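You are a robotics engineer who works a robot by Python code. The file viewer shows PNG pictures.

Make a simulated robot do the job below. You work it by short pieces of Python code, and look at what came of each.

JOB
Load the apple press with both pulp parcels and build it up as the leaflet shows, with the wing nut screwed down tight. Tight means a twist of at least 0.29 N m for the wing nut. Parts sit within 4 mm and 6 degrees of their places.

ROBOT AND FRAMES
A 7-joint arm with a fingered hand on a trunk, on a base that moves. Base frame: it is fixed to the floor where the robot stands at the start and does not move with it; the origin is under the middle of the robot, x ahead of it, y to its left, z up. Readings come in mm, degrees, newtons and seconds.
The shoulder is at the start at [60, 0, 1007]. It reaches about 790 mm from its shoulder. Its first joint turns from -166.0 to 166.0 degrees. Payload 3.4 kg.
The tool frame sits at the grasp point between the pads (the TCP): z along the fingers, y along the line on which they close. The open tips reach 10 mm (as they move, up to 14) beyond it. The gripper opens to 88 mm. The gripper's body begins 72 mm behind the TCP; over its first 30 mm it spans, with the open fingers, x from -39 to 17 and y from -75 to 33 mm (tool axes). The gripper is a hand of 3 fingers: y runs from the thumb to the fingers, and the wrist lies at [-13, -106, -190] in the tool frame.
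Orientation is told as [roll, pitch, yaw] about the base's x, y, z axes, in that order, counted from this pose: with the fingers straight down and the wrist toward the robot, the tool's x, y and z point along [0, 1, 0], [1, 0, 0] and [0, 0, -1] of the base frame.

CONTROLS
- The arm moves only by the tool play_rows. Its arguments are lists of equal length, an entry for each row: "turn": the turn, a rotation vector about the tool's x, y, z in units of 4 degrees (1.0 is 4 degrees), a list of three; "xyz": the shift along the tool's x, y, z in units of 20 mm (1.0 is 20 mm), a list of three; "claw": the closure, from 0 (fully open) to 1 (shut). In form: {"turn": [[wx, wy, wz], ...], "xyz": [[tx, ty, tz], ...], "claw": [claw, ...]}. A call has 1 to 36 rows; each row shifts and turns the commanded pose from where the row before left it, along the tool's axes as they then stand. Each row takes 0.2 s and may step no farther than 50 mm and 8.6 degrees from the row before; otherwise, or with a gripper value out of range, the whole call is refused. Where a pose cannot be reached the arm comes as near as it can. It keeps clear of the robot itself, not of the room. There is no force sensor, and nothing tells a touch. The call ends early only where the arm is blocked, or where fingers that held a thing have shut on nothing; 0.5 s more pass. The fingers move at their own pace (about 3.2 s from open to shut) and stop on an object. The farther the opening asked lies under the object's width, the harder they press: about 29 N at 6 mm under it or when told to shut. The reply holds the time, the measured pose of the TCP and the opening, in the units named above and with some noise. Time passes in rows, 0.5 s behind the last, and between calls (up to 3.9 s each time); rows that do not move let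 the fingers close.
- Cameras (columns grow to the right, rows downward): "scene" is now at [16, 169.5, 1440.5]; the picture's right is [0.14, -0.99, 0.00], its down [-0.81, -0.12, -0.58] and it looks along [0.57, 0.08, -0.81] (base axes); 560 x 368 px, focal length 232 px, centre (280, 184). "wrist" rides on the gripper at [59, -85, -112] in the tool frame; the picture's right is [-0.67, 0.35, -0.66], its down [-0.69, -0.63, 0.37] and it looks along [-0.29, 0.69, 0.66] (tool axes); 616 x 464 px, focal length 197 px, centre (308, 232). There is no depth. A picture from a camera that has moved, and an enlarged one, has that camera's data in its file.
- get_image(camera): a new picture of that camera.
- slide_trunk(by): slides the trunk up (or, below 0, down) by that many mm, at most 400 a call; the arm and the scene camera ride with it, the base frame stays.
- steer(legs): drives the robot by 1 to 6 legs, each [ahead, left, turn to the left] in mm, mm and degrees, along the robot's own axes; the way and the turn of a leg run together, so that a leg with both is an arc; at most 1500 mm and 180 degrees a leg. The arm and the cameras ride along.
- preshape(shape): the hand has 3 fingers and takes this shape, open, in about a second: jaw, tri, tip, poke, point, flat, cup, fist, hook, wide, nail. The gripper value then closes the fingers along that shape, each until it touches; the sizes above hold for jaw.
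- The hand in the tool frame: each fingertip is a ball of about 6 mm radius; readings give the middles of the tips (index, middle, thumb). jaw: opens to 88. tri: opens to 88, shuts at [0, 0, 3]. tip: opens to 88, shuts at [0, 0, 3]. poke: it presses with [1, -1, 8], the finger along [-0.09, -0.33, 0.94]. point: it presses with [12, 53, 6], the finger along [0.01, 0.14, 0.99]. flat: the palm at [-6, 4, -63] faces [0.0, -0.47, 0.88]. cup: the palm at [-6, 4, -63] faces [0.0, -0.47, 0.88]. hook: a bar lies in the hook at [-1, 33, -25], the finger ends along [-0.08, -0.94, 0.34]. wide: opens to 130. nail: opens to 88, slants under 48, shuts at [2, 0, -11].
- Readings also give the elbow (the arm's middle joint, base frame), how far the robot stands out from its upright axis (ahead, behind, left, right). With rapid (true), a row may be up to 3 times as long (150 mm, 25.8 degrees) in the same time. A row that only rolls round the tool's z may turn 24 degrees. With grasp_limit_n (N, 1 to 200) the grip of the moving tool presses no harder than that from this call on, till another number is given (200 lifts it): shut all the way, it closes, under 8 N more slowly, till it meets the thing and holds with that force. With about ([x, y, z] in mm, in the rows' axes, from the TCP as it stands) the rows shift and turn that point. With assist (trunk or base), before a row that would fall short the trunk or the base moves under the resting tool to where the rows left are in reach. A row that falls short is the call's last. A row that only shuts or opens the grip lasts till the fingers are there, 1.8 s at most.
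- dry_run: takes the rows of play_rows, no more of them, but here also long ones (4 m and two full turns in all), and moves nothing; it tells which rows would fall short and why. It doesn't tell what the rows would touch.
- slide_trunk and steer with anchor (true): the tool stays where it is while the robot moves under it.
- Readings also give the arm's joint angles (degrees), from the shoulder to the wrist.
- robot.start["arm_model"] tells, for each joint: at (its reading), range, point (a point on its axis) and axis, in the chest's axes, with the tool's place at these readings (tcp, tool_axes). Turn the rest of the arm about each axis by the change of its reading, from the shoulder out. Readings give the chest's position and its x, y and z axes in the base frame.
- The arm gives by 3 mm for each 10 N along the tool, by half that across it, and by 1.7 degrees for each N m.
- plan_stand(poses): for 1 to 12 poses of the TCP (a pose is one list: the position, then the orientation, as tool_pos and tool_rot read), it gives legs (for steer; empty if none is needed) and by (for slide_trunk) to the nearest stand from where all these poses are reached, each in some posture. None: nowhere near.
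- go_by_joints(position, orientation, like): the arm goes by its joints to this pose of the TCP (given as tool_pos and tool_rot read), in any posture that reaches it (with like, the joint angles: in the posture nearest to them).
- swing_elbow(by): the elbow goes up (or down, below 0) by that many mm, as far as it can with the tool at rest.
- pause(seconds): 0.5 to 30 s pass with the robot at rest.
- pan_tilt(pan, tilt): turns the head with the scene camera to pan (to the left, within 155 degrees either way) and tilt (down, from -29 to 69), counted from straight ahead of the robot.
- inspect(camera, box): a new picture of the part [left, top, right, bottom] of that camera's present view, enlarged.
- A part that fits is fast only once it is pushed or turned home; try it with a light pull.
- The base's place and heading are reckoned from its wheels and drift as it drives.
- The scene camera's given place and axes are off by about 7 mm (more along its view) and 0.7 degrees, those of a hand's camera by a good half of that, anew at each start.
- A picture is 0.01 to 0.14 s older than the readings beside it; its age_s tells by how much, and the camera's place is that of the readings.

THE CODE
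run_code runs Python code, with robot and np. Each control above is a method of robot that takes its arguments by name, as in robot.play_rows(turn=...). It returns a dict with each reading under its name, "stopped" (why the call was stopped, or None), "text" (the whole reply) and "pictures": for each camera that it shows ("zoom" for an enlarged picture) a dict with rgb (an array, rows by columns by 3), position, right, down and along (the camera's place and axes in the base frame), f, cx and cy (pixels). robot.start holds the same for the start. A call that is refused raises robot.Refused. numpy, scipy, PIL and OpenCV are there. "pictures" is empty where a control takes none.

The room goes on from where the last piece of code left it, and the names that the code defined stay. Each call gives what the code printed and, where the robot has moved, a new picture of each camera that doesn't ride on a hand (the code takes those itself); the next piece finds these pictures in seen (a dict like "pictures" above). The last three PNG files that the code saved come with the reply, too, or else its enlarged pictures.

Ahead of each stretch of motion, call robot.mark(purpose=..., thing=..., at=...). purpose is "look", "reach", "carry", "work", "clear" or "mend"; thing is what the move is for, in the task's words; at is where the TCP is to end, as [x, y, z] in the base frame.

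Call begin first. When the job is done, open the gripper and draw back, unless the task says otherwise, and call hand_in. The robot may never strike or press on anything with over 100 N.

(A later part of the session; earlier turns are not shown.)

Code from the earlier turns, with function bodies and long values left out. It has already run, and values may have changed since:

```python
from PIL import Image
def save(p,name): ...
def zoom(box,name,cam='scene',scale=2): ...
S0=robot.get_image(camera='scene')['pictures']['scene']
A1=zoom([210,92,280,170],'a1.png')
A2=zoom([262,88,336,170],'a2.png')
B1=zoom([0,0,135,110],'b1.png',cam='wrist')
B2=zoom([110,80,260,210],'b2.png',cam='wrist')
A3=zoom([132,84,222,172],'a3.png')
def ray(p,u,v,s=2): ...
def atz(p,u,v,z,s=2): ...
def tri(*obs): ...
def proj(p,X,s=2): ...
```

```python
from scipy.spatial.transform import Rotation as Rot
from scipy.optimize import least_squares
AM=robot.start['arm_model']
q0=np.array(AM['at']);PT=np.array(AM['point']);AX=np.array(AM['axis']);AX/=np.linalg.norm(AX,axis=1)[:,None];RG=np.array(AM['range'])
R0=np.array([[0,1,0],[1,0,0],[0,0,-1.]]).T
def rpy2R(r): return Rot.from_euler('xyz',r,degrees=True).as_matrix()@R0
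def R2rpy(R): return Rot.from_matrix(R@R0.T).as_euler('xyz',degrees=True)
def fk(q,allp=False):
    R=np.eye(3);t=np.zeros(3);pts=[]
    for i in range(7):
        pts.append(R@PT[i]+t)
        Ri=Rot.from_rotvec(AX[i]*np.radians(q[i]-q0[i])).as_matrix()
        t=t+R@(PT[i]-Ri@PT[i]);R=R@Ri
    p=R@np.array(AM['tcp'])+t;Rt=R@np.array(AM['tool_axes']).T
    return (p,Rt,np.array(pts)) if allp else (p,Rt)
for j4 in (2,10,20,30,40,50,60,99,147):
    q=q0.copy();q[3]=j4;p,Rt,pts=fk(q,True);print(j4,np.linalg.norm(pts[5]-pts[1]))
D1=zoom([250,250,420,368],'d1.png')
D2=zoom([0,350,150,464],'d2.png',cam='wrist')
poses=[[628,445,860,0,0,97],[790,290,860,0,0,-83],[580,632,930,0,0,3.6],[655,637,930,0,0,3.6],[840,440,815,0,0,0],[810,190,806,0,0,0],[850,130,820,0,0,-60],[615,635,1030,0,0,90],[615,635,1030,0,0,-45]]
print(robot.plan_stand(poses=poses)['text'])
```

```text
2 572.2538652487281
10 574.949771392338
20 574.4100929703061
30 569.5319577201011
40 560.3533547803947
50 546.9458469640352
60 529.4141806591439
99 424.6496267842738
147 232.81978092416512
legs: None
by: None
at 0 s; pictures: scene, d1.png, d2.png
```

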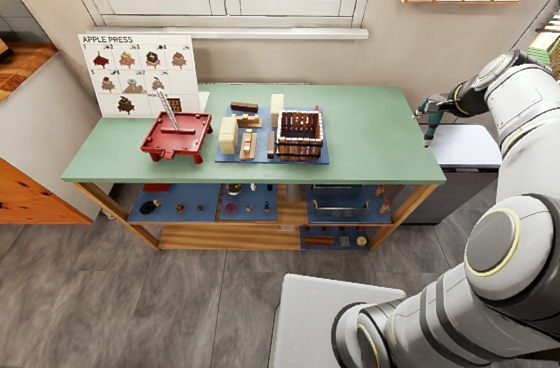

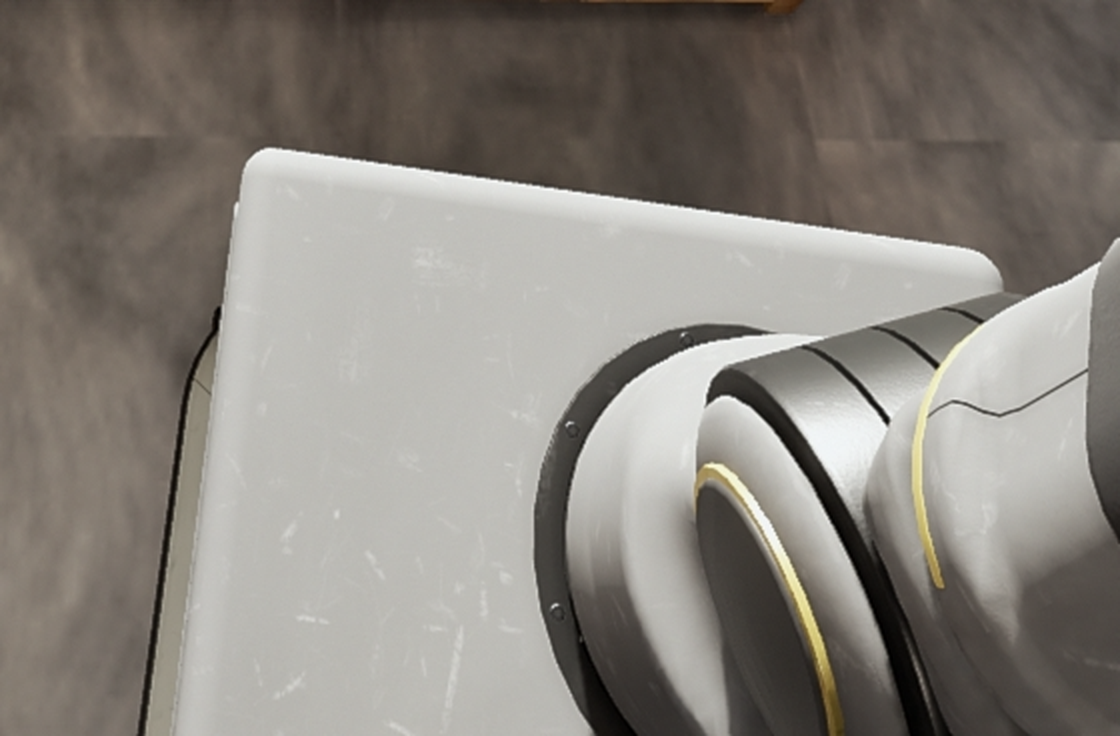

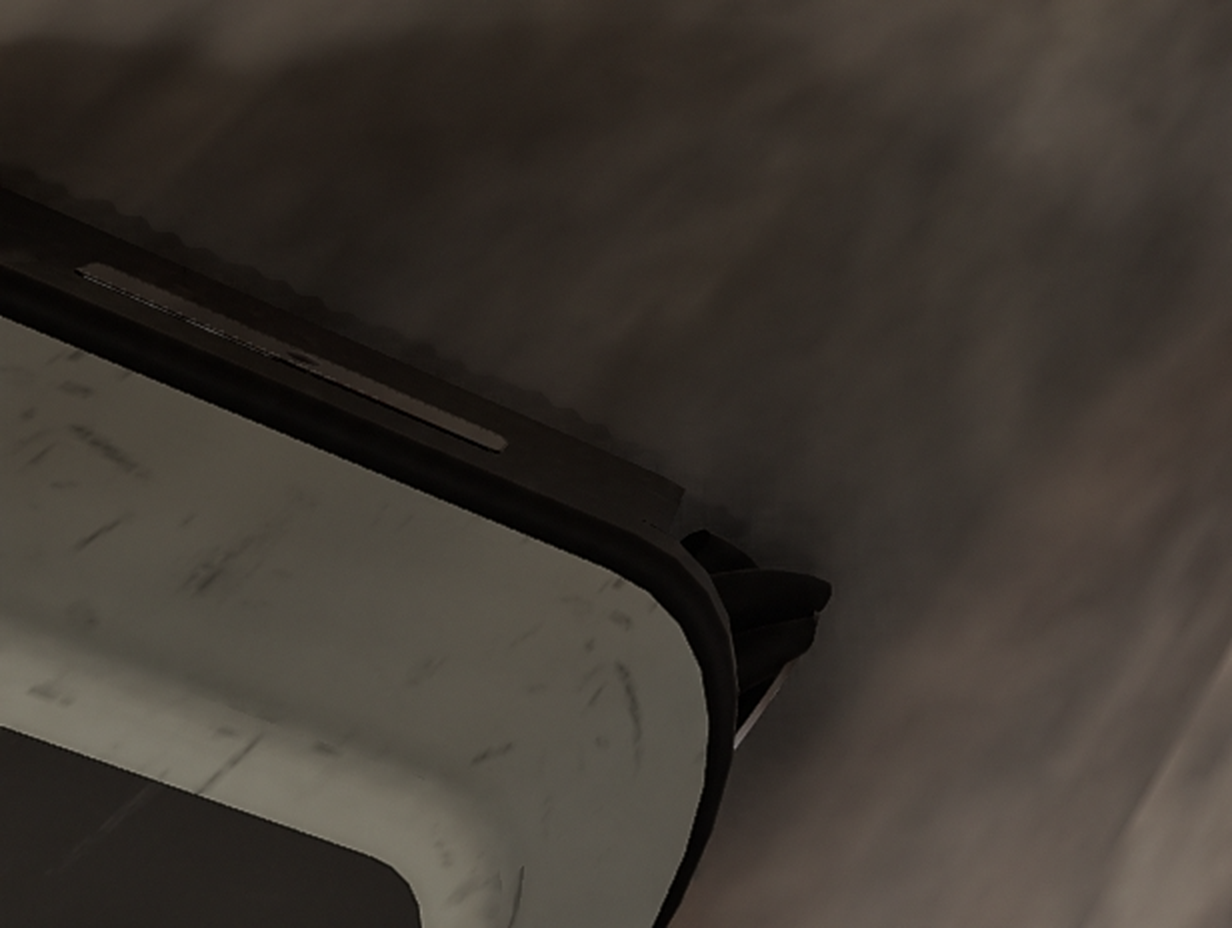

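```python
for z in (40,80): print('wheel',atz(D2,830,590,z),'bumper',atz(D2,683,490,z),atz(D2,0,190,z))
E1=zoom([50,170,230,270],'d1.png'); E2=zoom([280,170,460,270],'d2.png')
def ik(p,R,qinit,w=0.02):
    def f(q):
        pp,RR=fk(q)
        return np.r_[pp-p,Rot.from_matrix(RR@R.T).as_rotvec()*300,w*(q-qinit)]
    s=least_squares(f,np.clip(qinit,RG[:,0]+.1,RG[:,1]-.1),bounds=(RG[:,0],RG[:,1]),max_nfev=60)
    return s.x,np.linalg.norm(s.fun[:6])
def inchest(pose,st):
    Rz=Rot.from_euler('z',st[2],degrees=True).as_matrix()
    return Rz.T@(np.array(pose[:3])-np.array([st[0],st[1],st[3]])),Rz.T@rpy2R(pose[3:])
P={'p1':[628,445,860,0,0,97],'p1b':[628,445,860,0,0,-83],'p2':[810,300,860,0,0,97],'p2b':[810,300,860,0,0,-83],'front':[580,632,930,0,0,3.6],'rear':[655,637,930,0,0,3.6],'blk2':[840,440,815,0,0,0],'wash':[810,190,806,0,0,0],'nut':[850,130,820,0,0,-60],'nutb':[850,130,820,0,0,60],'s90':[615,635,1030,0,0,93],'s135':[615,635,1030,0,0,135],'s-45':[615,635,1030,0,0,-45],'s-90':[615,635,1030,0,0,-87]}
for st in ([205,250,7.6,1006],[195,330,7.6,1006],[180,450,7.6,1100]):
  print(st)
  for k,v in P.items():
    p,R=inchest(v,st);q,e=ik(p,R,np.array([0,30,0,70,0,45,0.]));wr=p+R@[-13,-106,-190]-PT[1]
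    print('  ',k,round(np.linalg.norm(wr)),round(e,1),q)
```

```text
wheel [ 228.1 -204.7   40. ] bumper [ 236.8 -133.7   40. ] [238.1 115.3  40. ]
wheel [ 234.6 -198.9   80. ] bumper [ 243.  -130.4   80. ] [244.3 109.8  80. ]
[205, 250, 7.6, 1006]
   p1 400 0.0 [ 39.9  37.4  54.4 106.1  10.   45.  -89.4]
   p1b 448 0.0 [-52.9  36.5 -25.9  91.9 -17.2  74.7 127.2]
   p2 576 0.3 [ 17.2  77.2  22.6  16.7  14.4  93.9 -99.9]
   p2b 541 0.0 [-22.9  59.9 -31.7  53.4 -10.2  75.   98.4]
   front 428 0.0 [-49.8  20.6   2.4  98.  -43.7  47.7  82.2]
   rear 473 0.0 [-51.6  30.7 -10.3  83.4 -31.3  44.5  66.3]
   blk2 499 0.0 [-23.2  51.1 -17.   73.7  -2.7  22.   26.3]
   wash 447 0.0 [ 27.   41.2  11.7  92.2   0.7  10.9 -13.7]
   nut 523 0.0 [ -6.3  60.  -34.2  63.2  -3.7  41.6  62.8]
   nutb 588 10.4 [ 33.7  83.   28.6  13.8   8.6  78.4 -84.9]
   s90 506 0.0 [ -5.9  29.5  34.3  71.1  14.1  60.7 -56.6]
   s135 576 0.2 [-23.3  59.5  27.4  17.8  14.1 104.9 -85.7]
   s-45 559 0.0 [-59.2  46.3 -19.3  40.8 -23.1  99.1  94.8]
   s-90 623 50.6 [-60.   54.1 -37.4  34.   -0.  115.  124.6]
[195, 330, 7.6, 1006]
   p1 401 0.0 [  42.2   31.7   42.1  105.8   20.3   53.8 -106.3]
   p1b 409 0.0 [-55.2  32.  -38.1 103.6 -17.1  64.8 119.1]
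   p2 599 19.5 [  25.8   79.5   35.9   13.8    0.3   97.4 -104.6]
   p2b 535 0.0 [-16.2  58.6 -33.7  56.8  -9.4  68.2  91.4]
   front 370 0.0 [-32.7   8.7  11.7 114.2 -46.9  40.5  80. ]
   rear 422 0.0 [-39.9  19.4  -4.7  99.6 -36.8  37.   65. ]
   blk2 487 0.0 [-10.2  47.8 -10.6  78.1  -0.3  18.2  13.4]
   wash 477 0.0 [ 39.8  47.7  17.9  82.    3.5  17.2 -27.1]
   nut 545 0.0 [  7.3  64.8 -29.3  51.2  -3.4  42.8  54.6]
   nutb 632 45.9 [ 39.8  82.9  26.4  13.8  11.1  78.4 -90.9]
   s90 475 0.0 [  3.9  19.9  29.7  82.7  25.3  63.8 -70.7]
   s135 545 0.0 [ -1.5  42.9  38.1  51.7  12.   95.7 -94.4]
   s-45 504 0.0 [-50.   25.9  -7.   71.7 -33.8  87.7  99.2]
   s-90 570 9.5 [-58.7  50.6 -44.   41.   -0.1 115.  116.3]
[180, 450, 7.6, 1100]
   p1 433 0.0 [  56.    53.    42.    96.6    1.8   54.6 -113.6]
   p1b 377 0.0 [-54.4  54.3 -56.  112.3   9.8  38.7  92.8]
   p2 653 62.7 [  37.1   89.1   48.5   13.8  -16.4   91.6 -117.1]
   p2b 549 0.0 [ -1.   73.1 -33.7  48.2  -5.5  56.3  85.1]
   front 282 0.1 [-19.1   8.7   6.8 135.7 -83.2  18.5 106.9]
   rear 349 0.0 [-57.   25.5 -41.1 119.5   1.2   7.   26.6]
   blk2 504 0.0 [13.4 61.9  3.5 71.5 -0.2  9.8 -4.9]
   wash 552 0.0 [ 47.2  77.1  19.9  46.4   7.4  27.9 -45.8]
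   nut 604 25.0 [ 28.4  92.3 -25.6  13.8  -0.9  43.9  47.5]
   nutb 716 113.9 [  46.9   90.6   20.6   13.8   16.7   69.4 -103.6]
   s90 418 0.0 [ 18.6  18.9  25.  101.1  33.6  59.6 -97.5]
   s135 488 0.0 [  21.3   39.    40.9   78.3    9.7   85.1 -113.6]
   s-45 398 0.0 [-31.5  13.4   0.9 106.7 -42.3  63.6 105.7]
   s-90 470 0.0 [-45.7  30.4 -20.2  84.3 -21.1  87.5 125.7]
at 0 s; pictures: d1.png, d2.png
```

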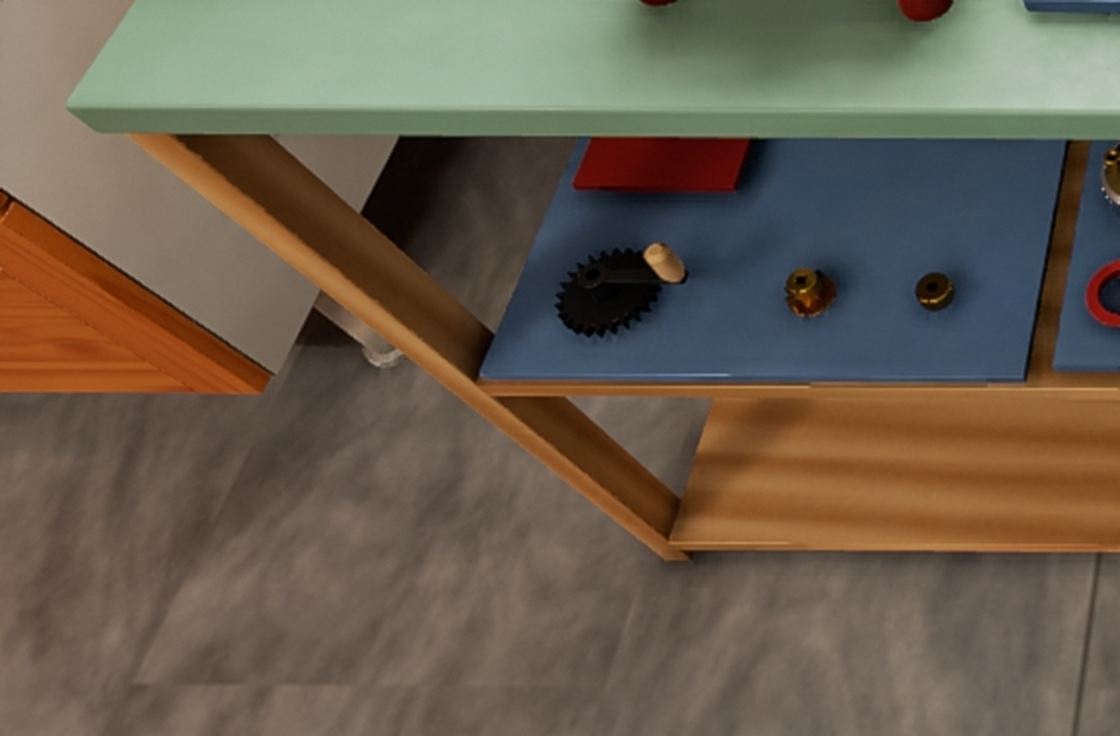

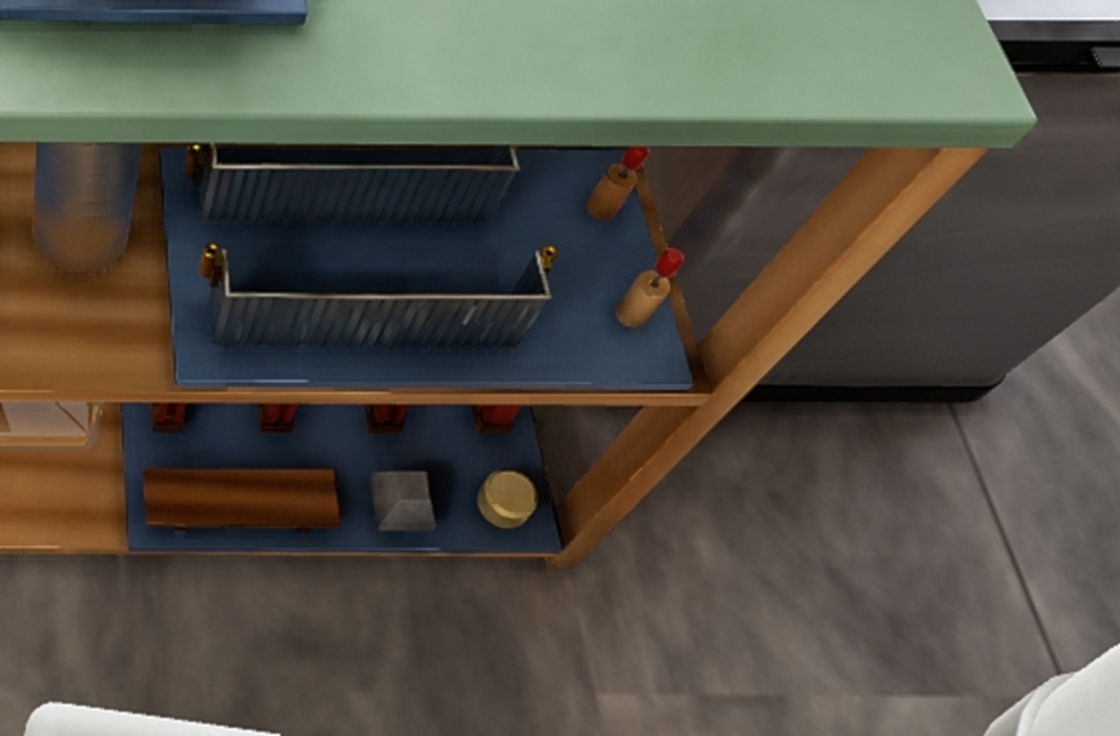

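```python
a=atz(E1,670,560,0);b=atz(E2,570,568,0);c=atz(E1,67,105,792);d=atz(E2,1036,119,792)
print(a,b,c,d)
n=np.array([np.cos(np.radians(7.6)),np.sin(np.radians(7.6)),0]);print([round(x@n) for x in (a,b,c,d)], np.array([195,330,0])@n)
poses=[P[k] for k in ('p1b','p2b','front','rear','blk2','wash','nut','s90','s-45')]
print(robot.plan_stand(poses=poses)['text'])
poses=[P[k] for k in ('p1b','p2b','front','rear','blk2','wash','s90')]
print(robot.plan_stand(poses=poses)['text'])
print('parcel2',[atz(A1,u,v,873) for u,v in [(800,200),(934,200),(931,19),(812,17)]],atz(A1,812,331,800))
print('nut',tri((A2,721,157),(B2,990,283)), atz(B2,914,334,830), atz(B2,990,283,830),atz(B2,820,395,830))
# keep a full set of tiles from this first viewpoint for later calibration
def tiles(cam,boxes):
    return [robot.inspect(camera=cam,box=b)['pictures']['zoom'] for b in boxes]
T0=tiles('scene',[[130,85,223,146],[130,112,223,173],[205,90,298,151],[205,112,298,173],[255,90,348,151],[255,112,348,173],[385,90,478,151]])
TW0=tiles('wrist',[[250,200,353,277],[240,280,343,357]])
st0={k:v for k,v in robot.start.items() if k not in('pictures','arm_model','text')}
```

```text
[ 407.3 1008.1    0. ] [ 591.9 -333.1    0. ] [390.9 999.7 792. ] [ 573.5 -336.9  792. ]
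[537, 543, 520, 524] 236.93163913390103
legs: None
by: None
legs: None
by: None
parcel2 [array([742.8, 310.8, 873. ]), array([750.6, 256.7, 873. ]), array([874.8, 274.4, 873. ]), array([868.8, 326.7, 873. ])] [748.4 308.9 800. ]
nut (array([878.9, 133.1, 824.9]), [3.1, 3.1]) [817.6 123.  830. ] [866.7 129.1 830. ] [765.7 117.  830. ]
at 0 s; pictures: scene, 034_zoom.png, 035_zoom.png, 036_zoom.png
```

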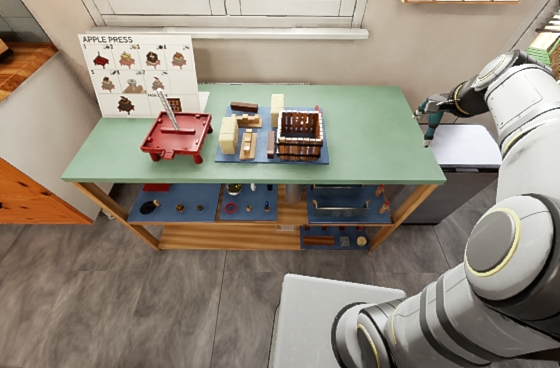

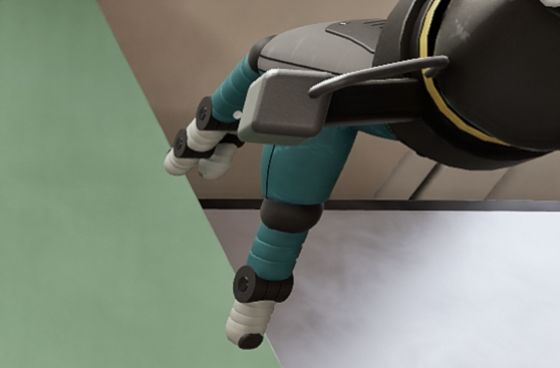

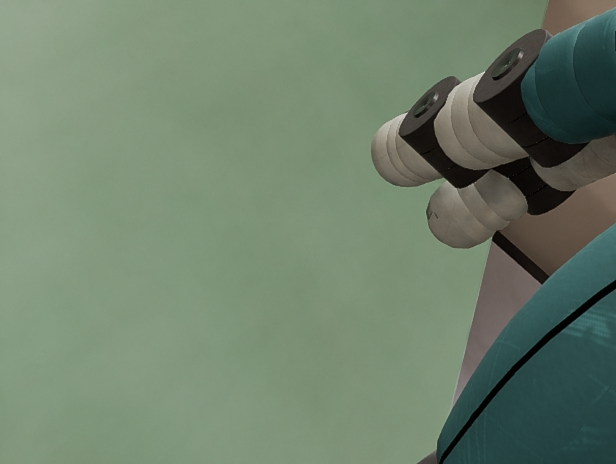

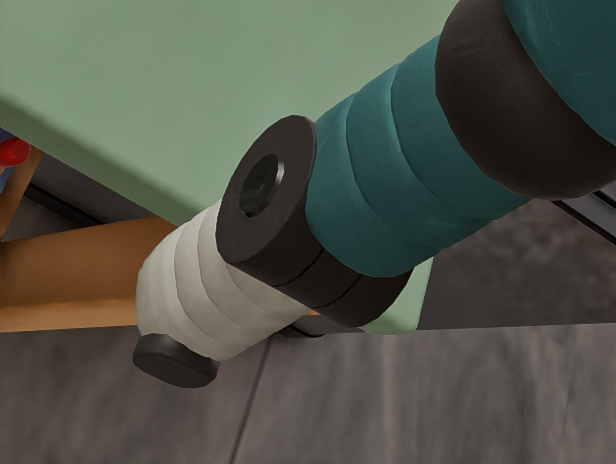

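```python
r=robot.get_image(camera='scene');print(r.keys());print(r['text'])
def rows_between(poses):
    T=[];X=[]
    for (p0,Ra),(p1,Rb) in zip(poses[:-1],poses[1:]):
        X.append((Ra.T@(p1-p0)/20).tolist());T.append((np.degrees(Rot.from_matrix(Ra.T@Rb).as_rotvec())/4).tolist())
    return T,X
st=[203,330,7.6,0]
cur=(np.array(robot.start['tool_pos']),rpy2R(robot.start['tool_rot']))
seq=[[635,448,960,0,0,97],[635,448,860,0,0,97],[635,448,1000,0,0,97],[580,605,1000,0,0,3.6],[580,605,915,0,0,3.6],[580,605,1000,0,0,3.6],[810,292,950,0,0,-83],[810,292,860,0,0,-83],[810,292,1000,0,0,-83],[655,607,1000,0,0,3.6],[655,607,915,0,0,3.6],[655,607,1000,0,0,3.6],[655,262,885,0,0,93],[655,262,1150,0,0,93],[660,115,885,0,0,93],[620,565,1150,0,0,93],[825,125,900,0,0,-83],[825,125,820,0,0,-83],[825,125,900,0,0,-83],[615,635,1080,0,0,0],[615,635,1030,0,0,135],[615,635,1030,0,0,30],[615,635,1030,0,0,-65]]
T,X=rows_between([cur]+[inchest(s,st) for s in seq])
r=robot.dry_run(turn=T,xyz=X,claw=[0]*len(T));print(r['text'])
```

```text
dict_keys(['stopped', 'text', 'taken', 'pictures'])
taken
Traceback (most recent call last):
  File "code11", line 11, in <module>
    r=robot.dry_run(turn=T,xyz=X,claw=[0]*len(T));print(r['text'])
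Refused: row 19 goes too far
at 0 s; pictures: scene
```

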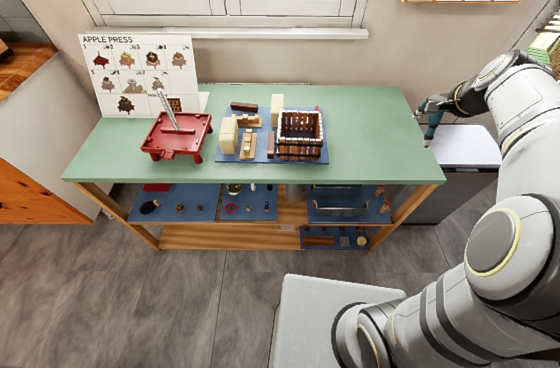

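```python
def dry(seq,st=None,cur_=None):
    c=cur_ or cur
    T,X=rows_between([c]+[inchest(s,st) if st else (np.array(s[:3],float),rpy2R(s[3:])) for s in seq])
    r=robot.dry_run(turn=T,xyz=X,claw=[0]*len(T));print(r['text']);print()
    return r
dry(seq[:12],st);dry(seq[12:16],st);dry(seq[16:],st);dry([[825,125,900,0,0,-65],[825,125,820,0,0,-65],[825,125,900,0,0,-65]]+seq[19:],st)
```

```text
every row is in reach
fingertips at the last pose, as now bent (base frame): [[534.0, 216.0, 998.0], [534.0, 202.0, 997.0], [435.0, 218.0, 999.0]]

every row is in reach
fingertips at the last pose, as now bent (base frame): [[444.0, 227.0, 1148.0], [458.0, 227.0, 1147.0], [441.0, 128.0, 1149.0]]

every row is in reach
fingertips at the last pose, as now bent (base frame): [[469.0, 202.0, 1028.0], [455.0, 197.0, 1027.0], [434.0, 295.0, 1029.0]]

every row is in reach
fingertips at the last pose, as now bent (base frame): [[469.0, 202.0, 1028.0], [455.0, 197.0, 1027.0], [434.0, 295.0, 1029.0]]
at 0 s; pictures: scene
```

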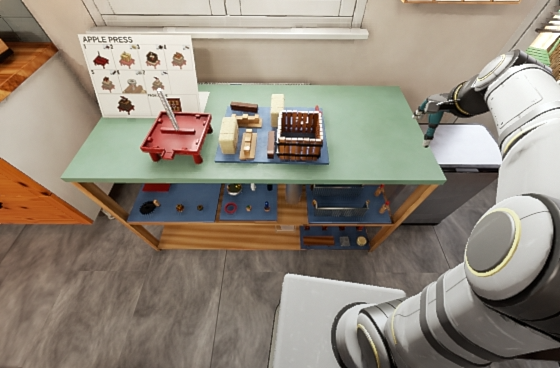

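```python
robot.mark(purpose='reach',thing='first pulp parcel (drive up to the bench)',at=[710,297,1055])
r=robot.steer(legs=[[222,317,7.6]]);print(r['text'])
LOG=[]
def keep(r):
    global last
    last={k:v for k,v in r.items() if k not in('pictures','text')};LOG.append(last);return last
keep(r)
W1=robot.get_image(camera='wrist')['pictures']['wrist']
Image.fromarray(W1['rgb']).resize((1232,928),Image.LANCZOS).save('w.png')
for i in range(3):
  for c in ('scene','wrist'):
    p=robot.get_image(camera=c)['pictures'][c];print(c,p['position'],np.round(p['along']*1000,1),np.round(p['right']*1000,1))
```

```text
time_s: 2.7
tool_pos: [712.5, 294.7, 1054.0]
tool_rot: [-0.1, 0.0, 7.5]
gripper_width: 87.9
shape: jaw
fingertips: [[4.3, 48.4, 2.0], [-8.8, 50.7, 2.8], [0.0, -50.4, 1.0]]
joint angles: [-20.7, 1.5, -40.1, 99.2, 17.4, 45.4, -27.5]
elbow: [306.7, 331.0, 1267.7]
trunk travel left (down, up): [-480.0, 110.0]
robot x, y, heading: [206.4, 328.1, 7.3]
stands out: [562.0, 254.0, 259.0, 258.0]
chest position: [204.8, 327.3, 1007.4]
chest axes: [[0.9914, 0.1307, 0.0003], [-0.1307, 0.9914, -0.0005], [-0.0004, 0.0004, 1.0]]
head pan, tilt: [8.2, 54.5]
scene [ 199.2  498.2 1440.5] [ 559.   156.5 -814.3] [ 270.4 -962.8    0.5]
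wrist [ 619.   342.1 1164.9] [ 726.4 -192.5 -659.8] [ 432.7 -617.8  656.6]
scene [ 199.2  498.2 1440.5] [ 559.   156.5 -814.3] [ 270.4 -962.8    0.5]
wrist [ 619.   342.1 1164.9] [ 726.4 -192.5 -659.8] [ 432.7 -617.8  656.6]
scene [ 199.2  498.2 1440.5] [ 559.   156.5 -814.3] [ 270.4 -962.8    0.5]
wrist [ 619.   342.1 1164.9] [ 726.4 -192.5 -659.8] [ 432.7 -617.8  656.6]
at 3 s; pictures: scene, w.png
```

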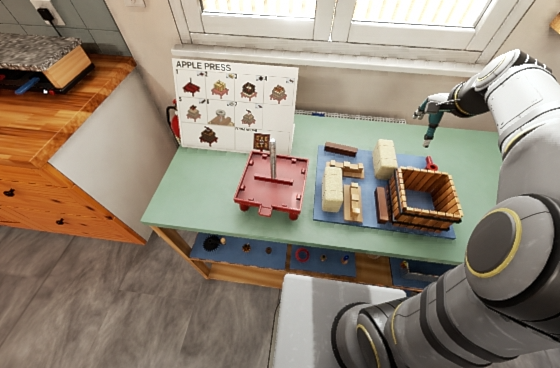

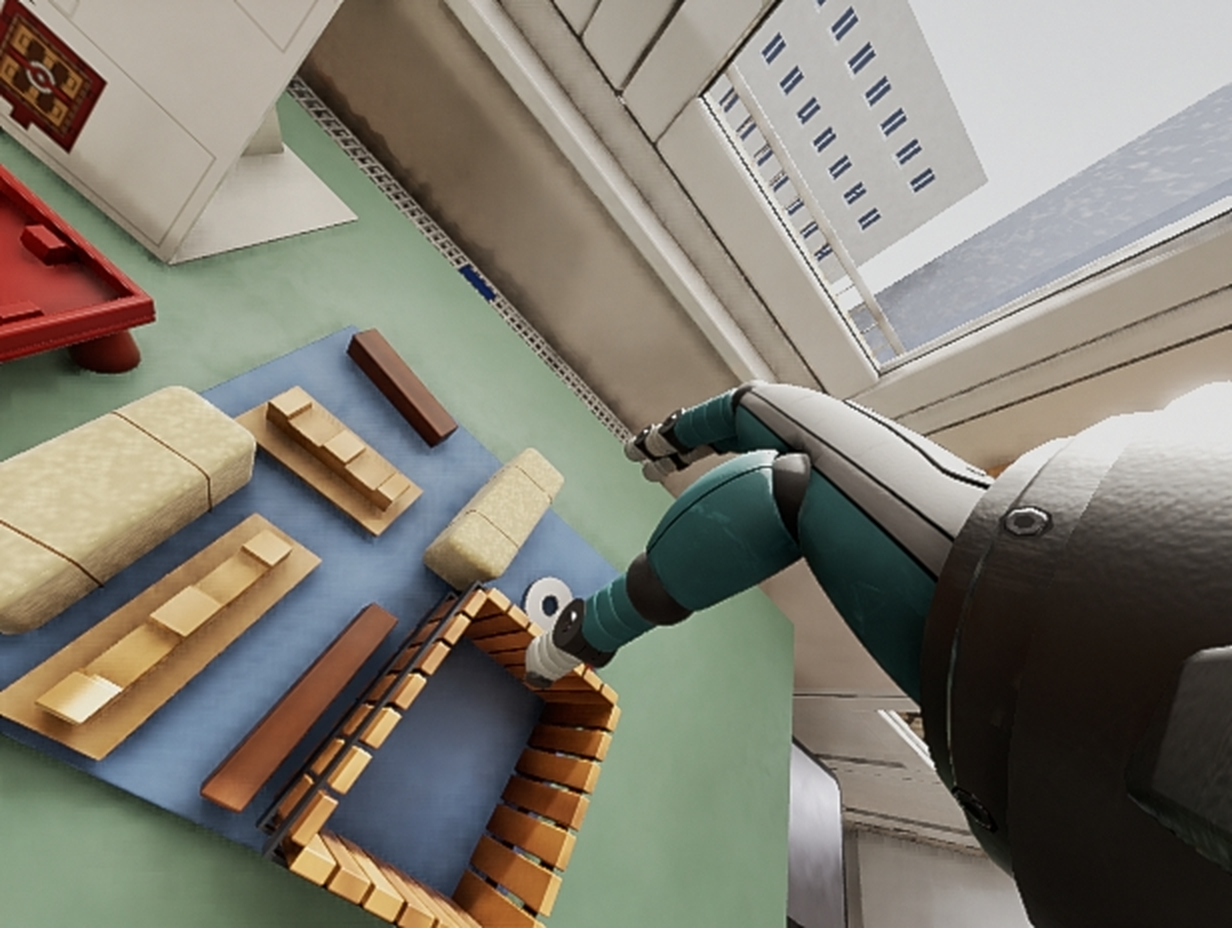

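```python
F1=zoom([226,134,316,224],'f1.png',scale=3)
F2=zoom([308,135,400,228],'f2.png',scale=3)
F3=zoom([368,135,470,242],'f3.png',scale=3)
```

```text
at 3 s; pictures: f1.png, f2.png, f3.png
```

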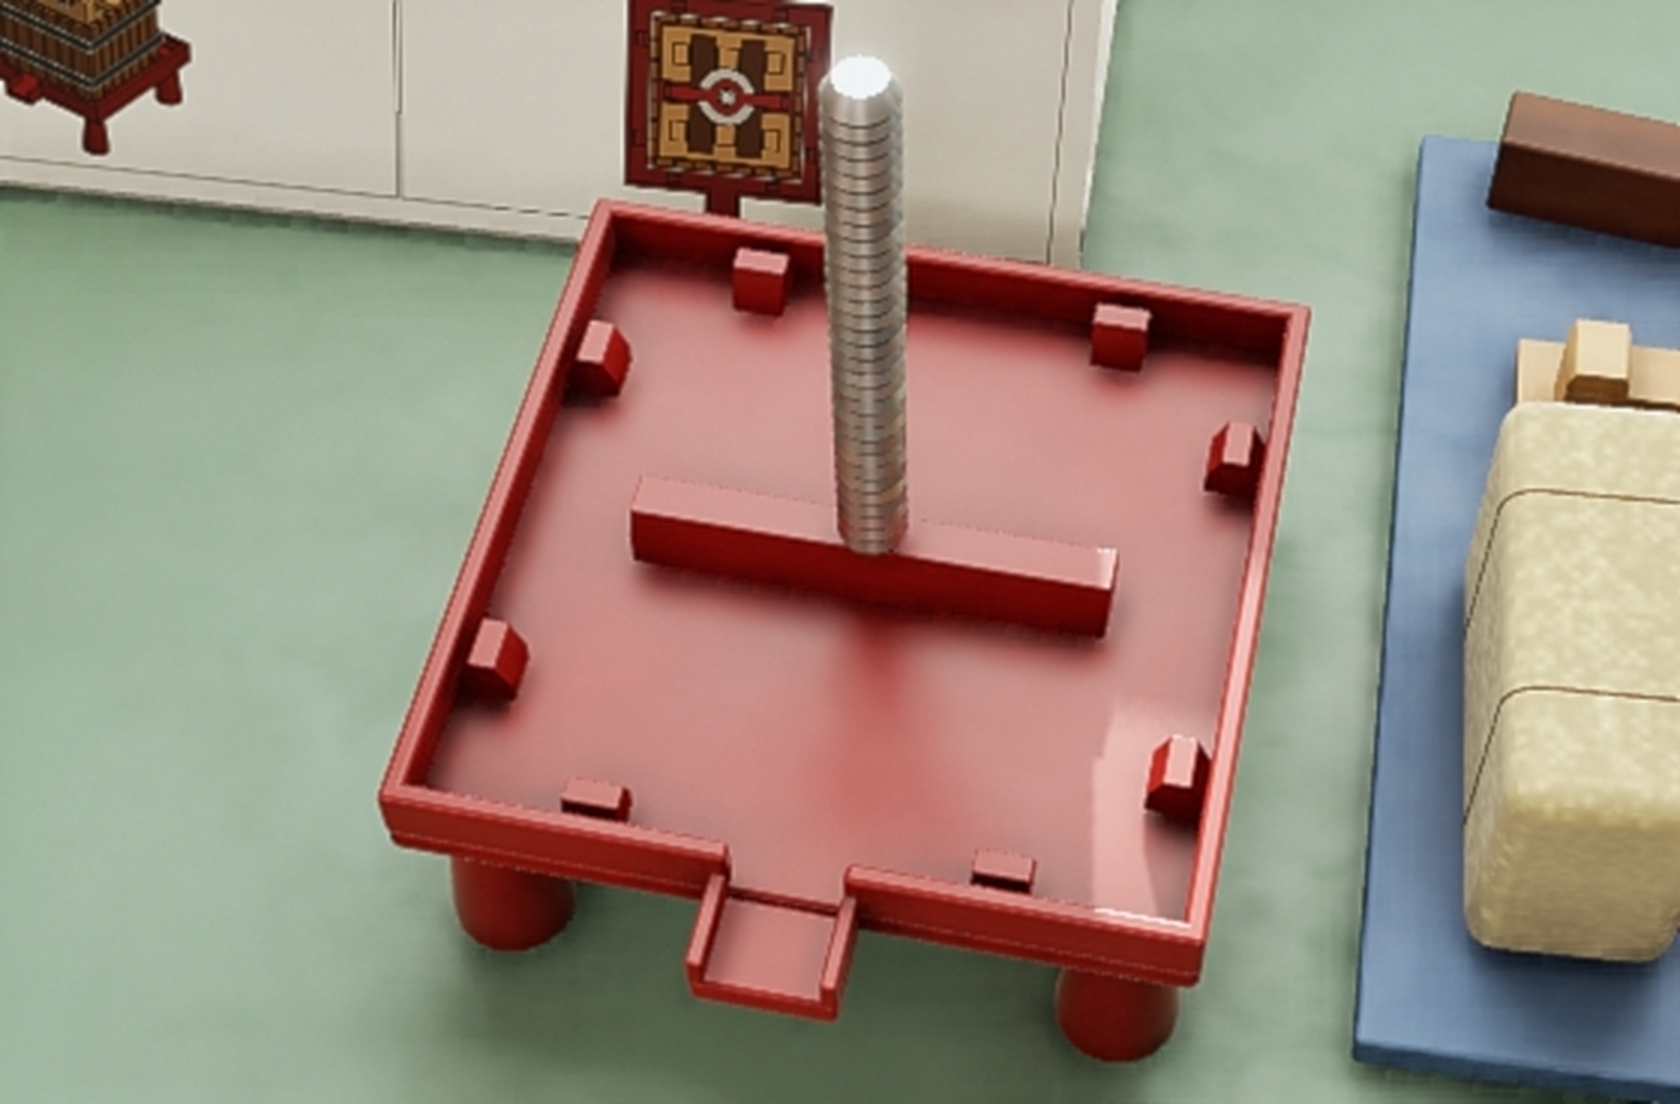

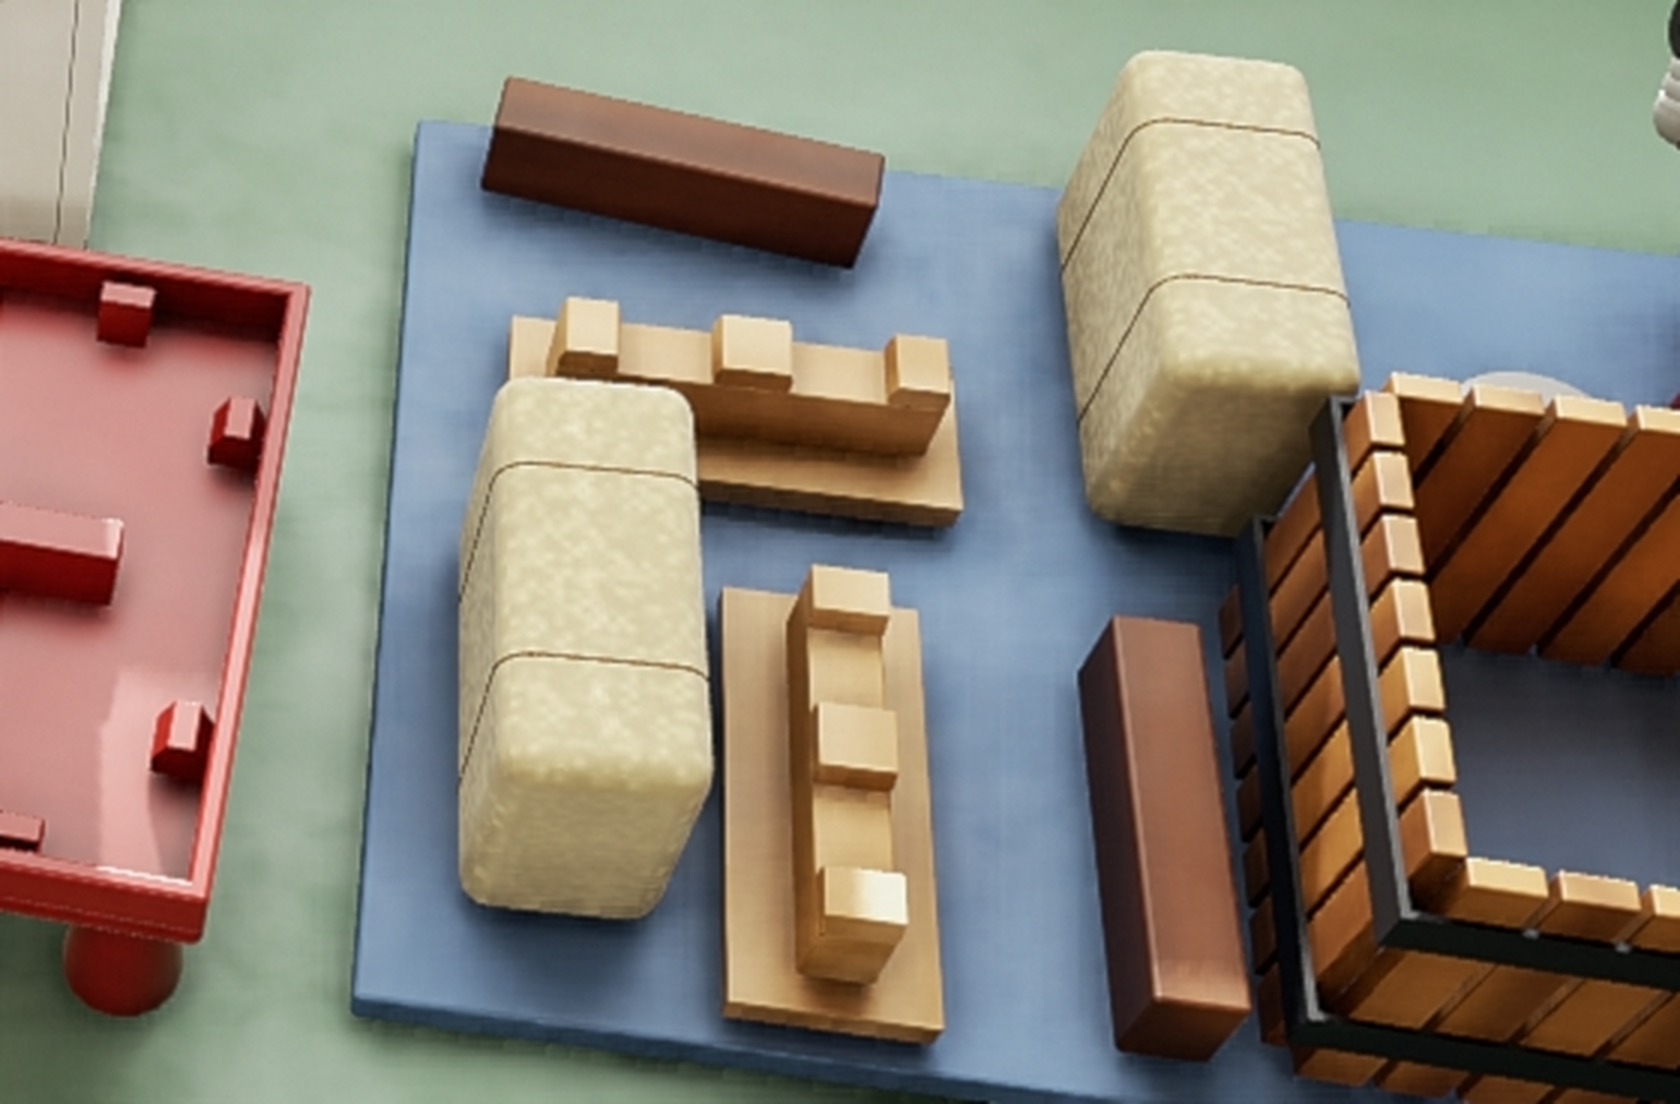

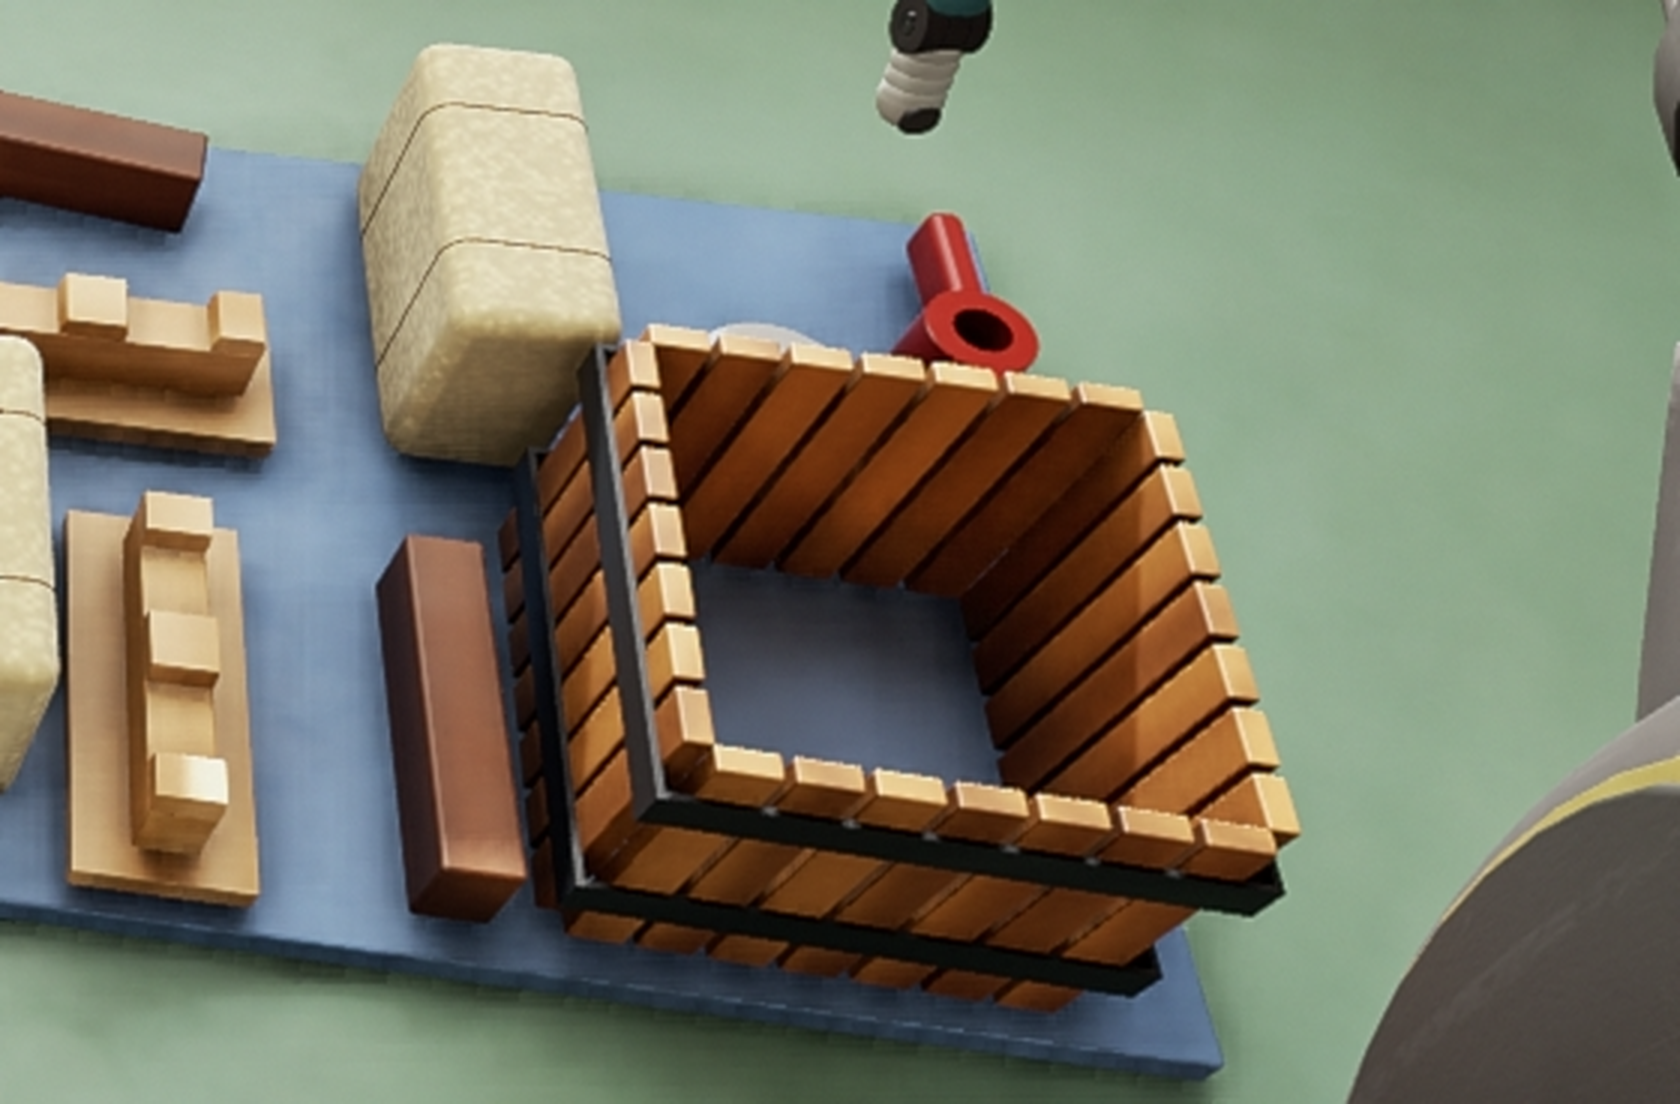

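```python
G1=zoom([0,70,130,200],'g1.png',cam='wrist')
G2=zoom([105,155,295,300],'g2.png',cam='wrist')
G3=zoom([0,240,320,464],'g3.png',cam='wrist')
```

```text
at 3 s; pictures: g1.png, g2.png, g3.png
```

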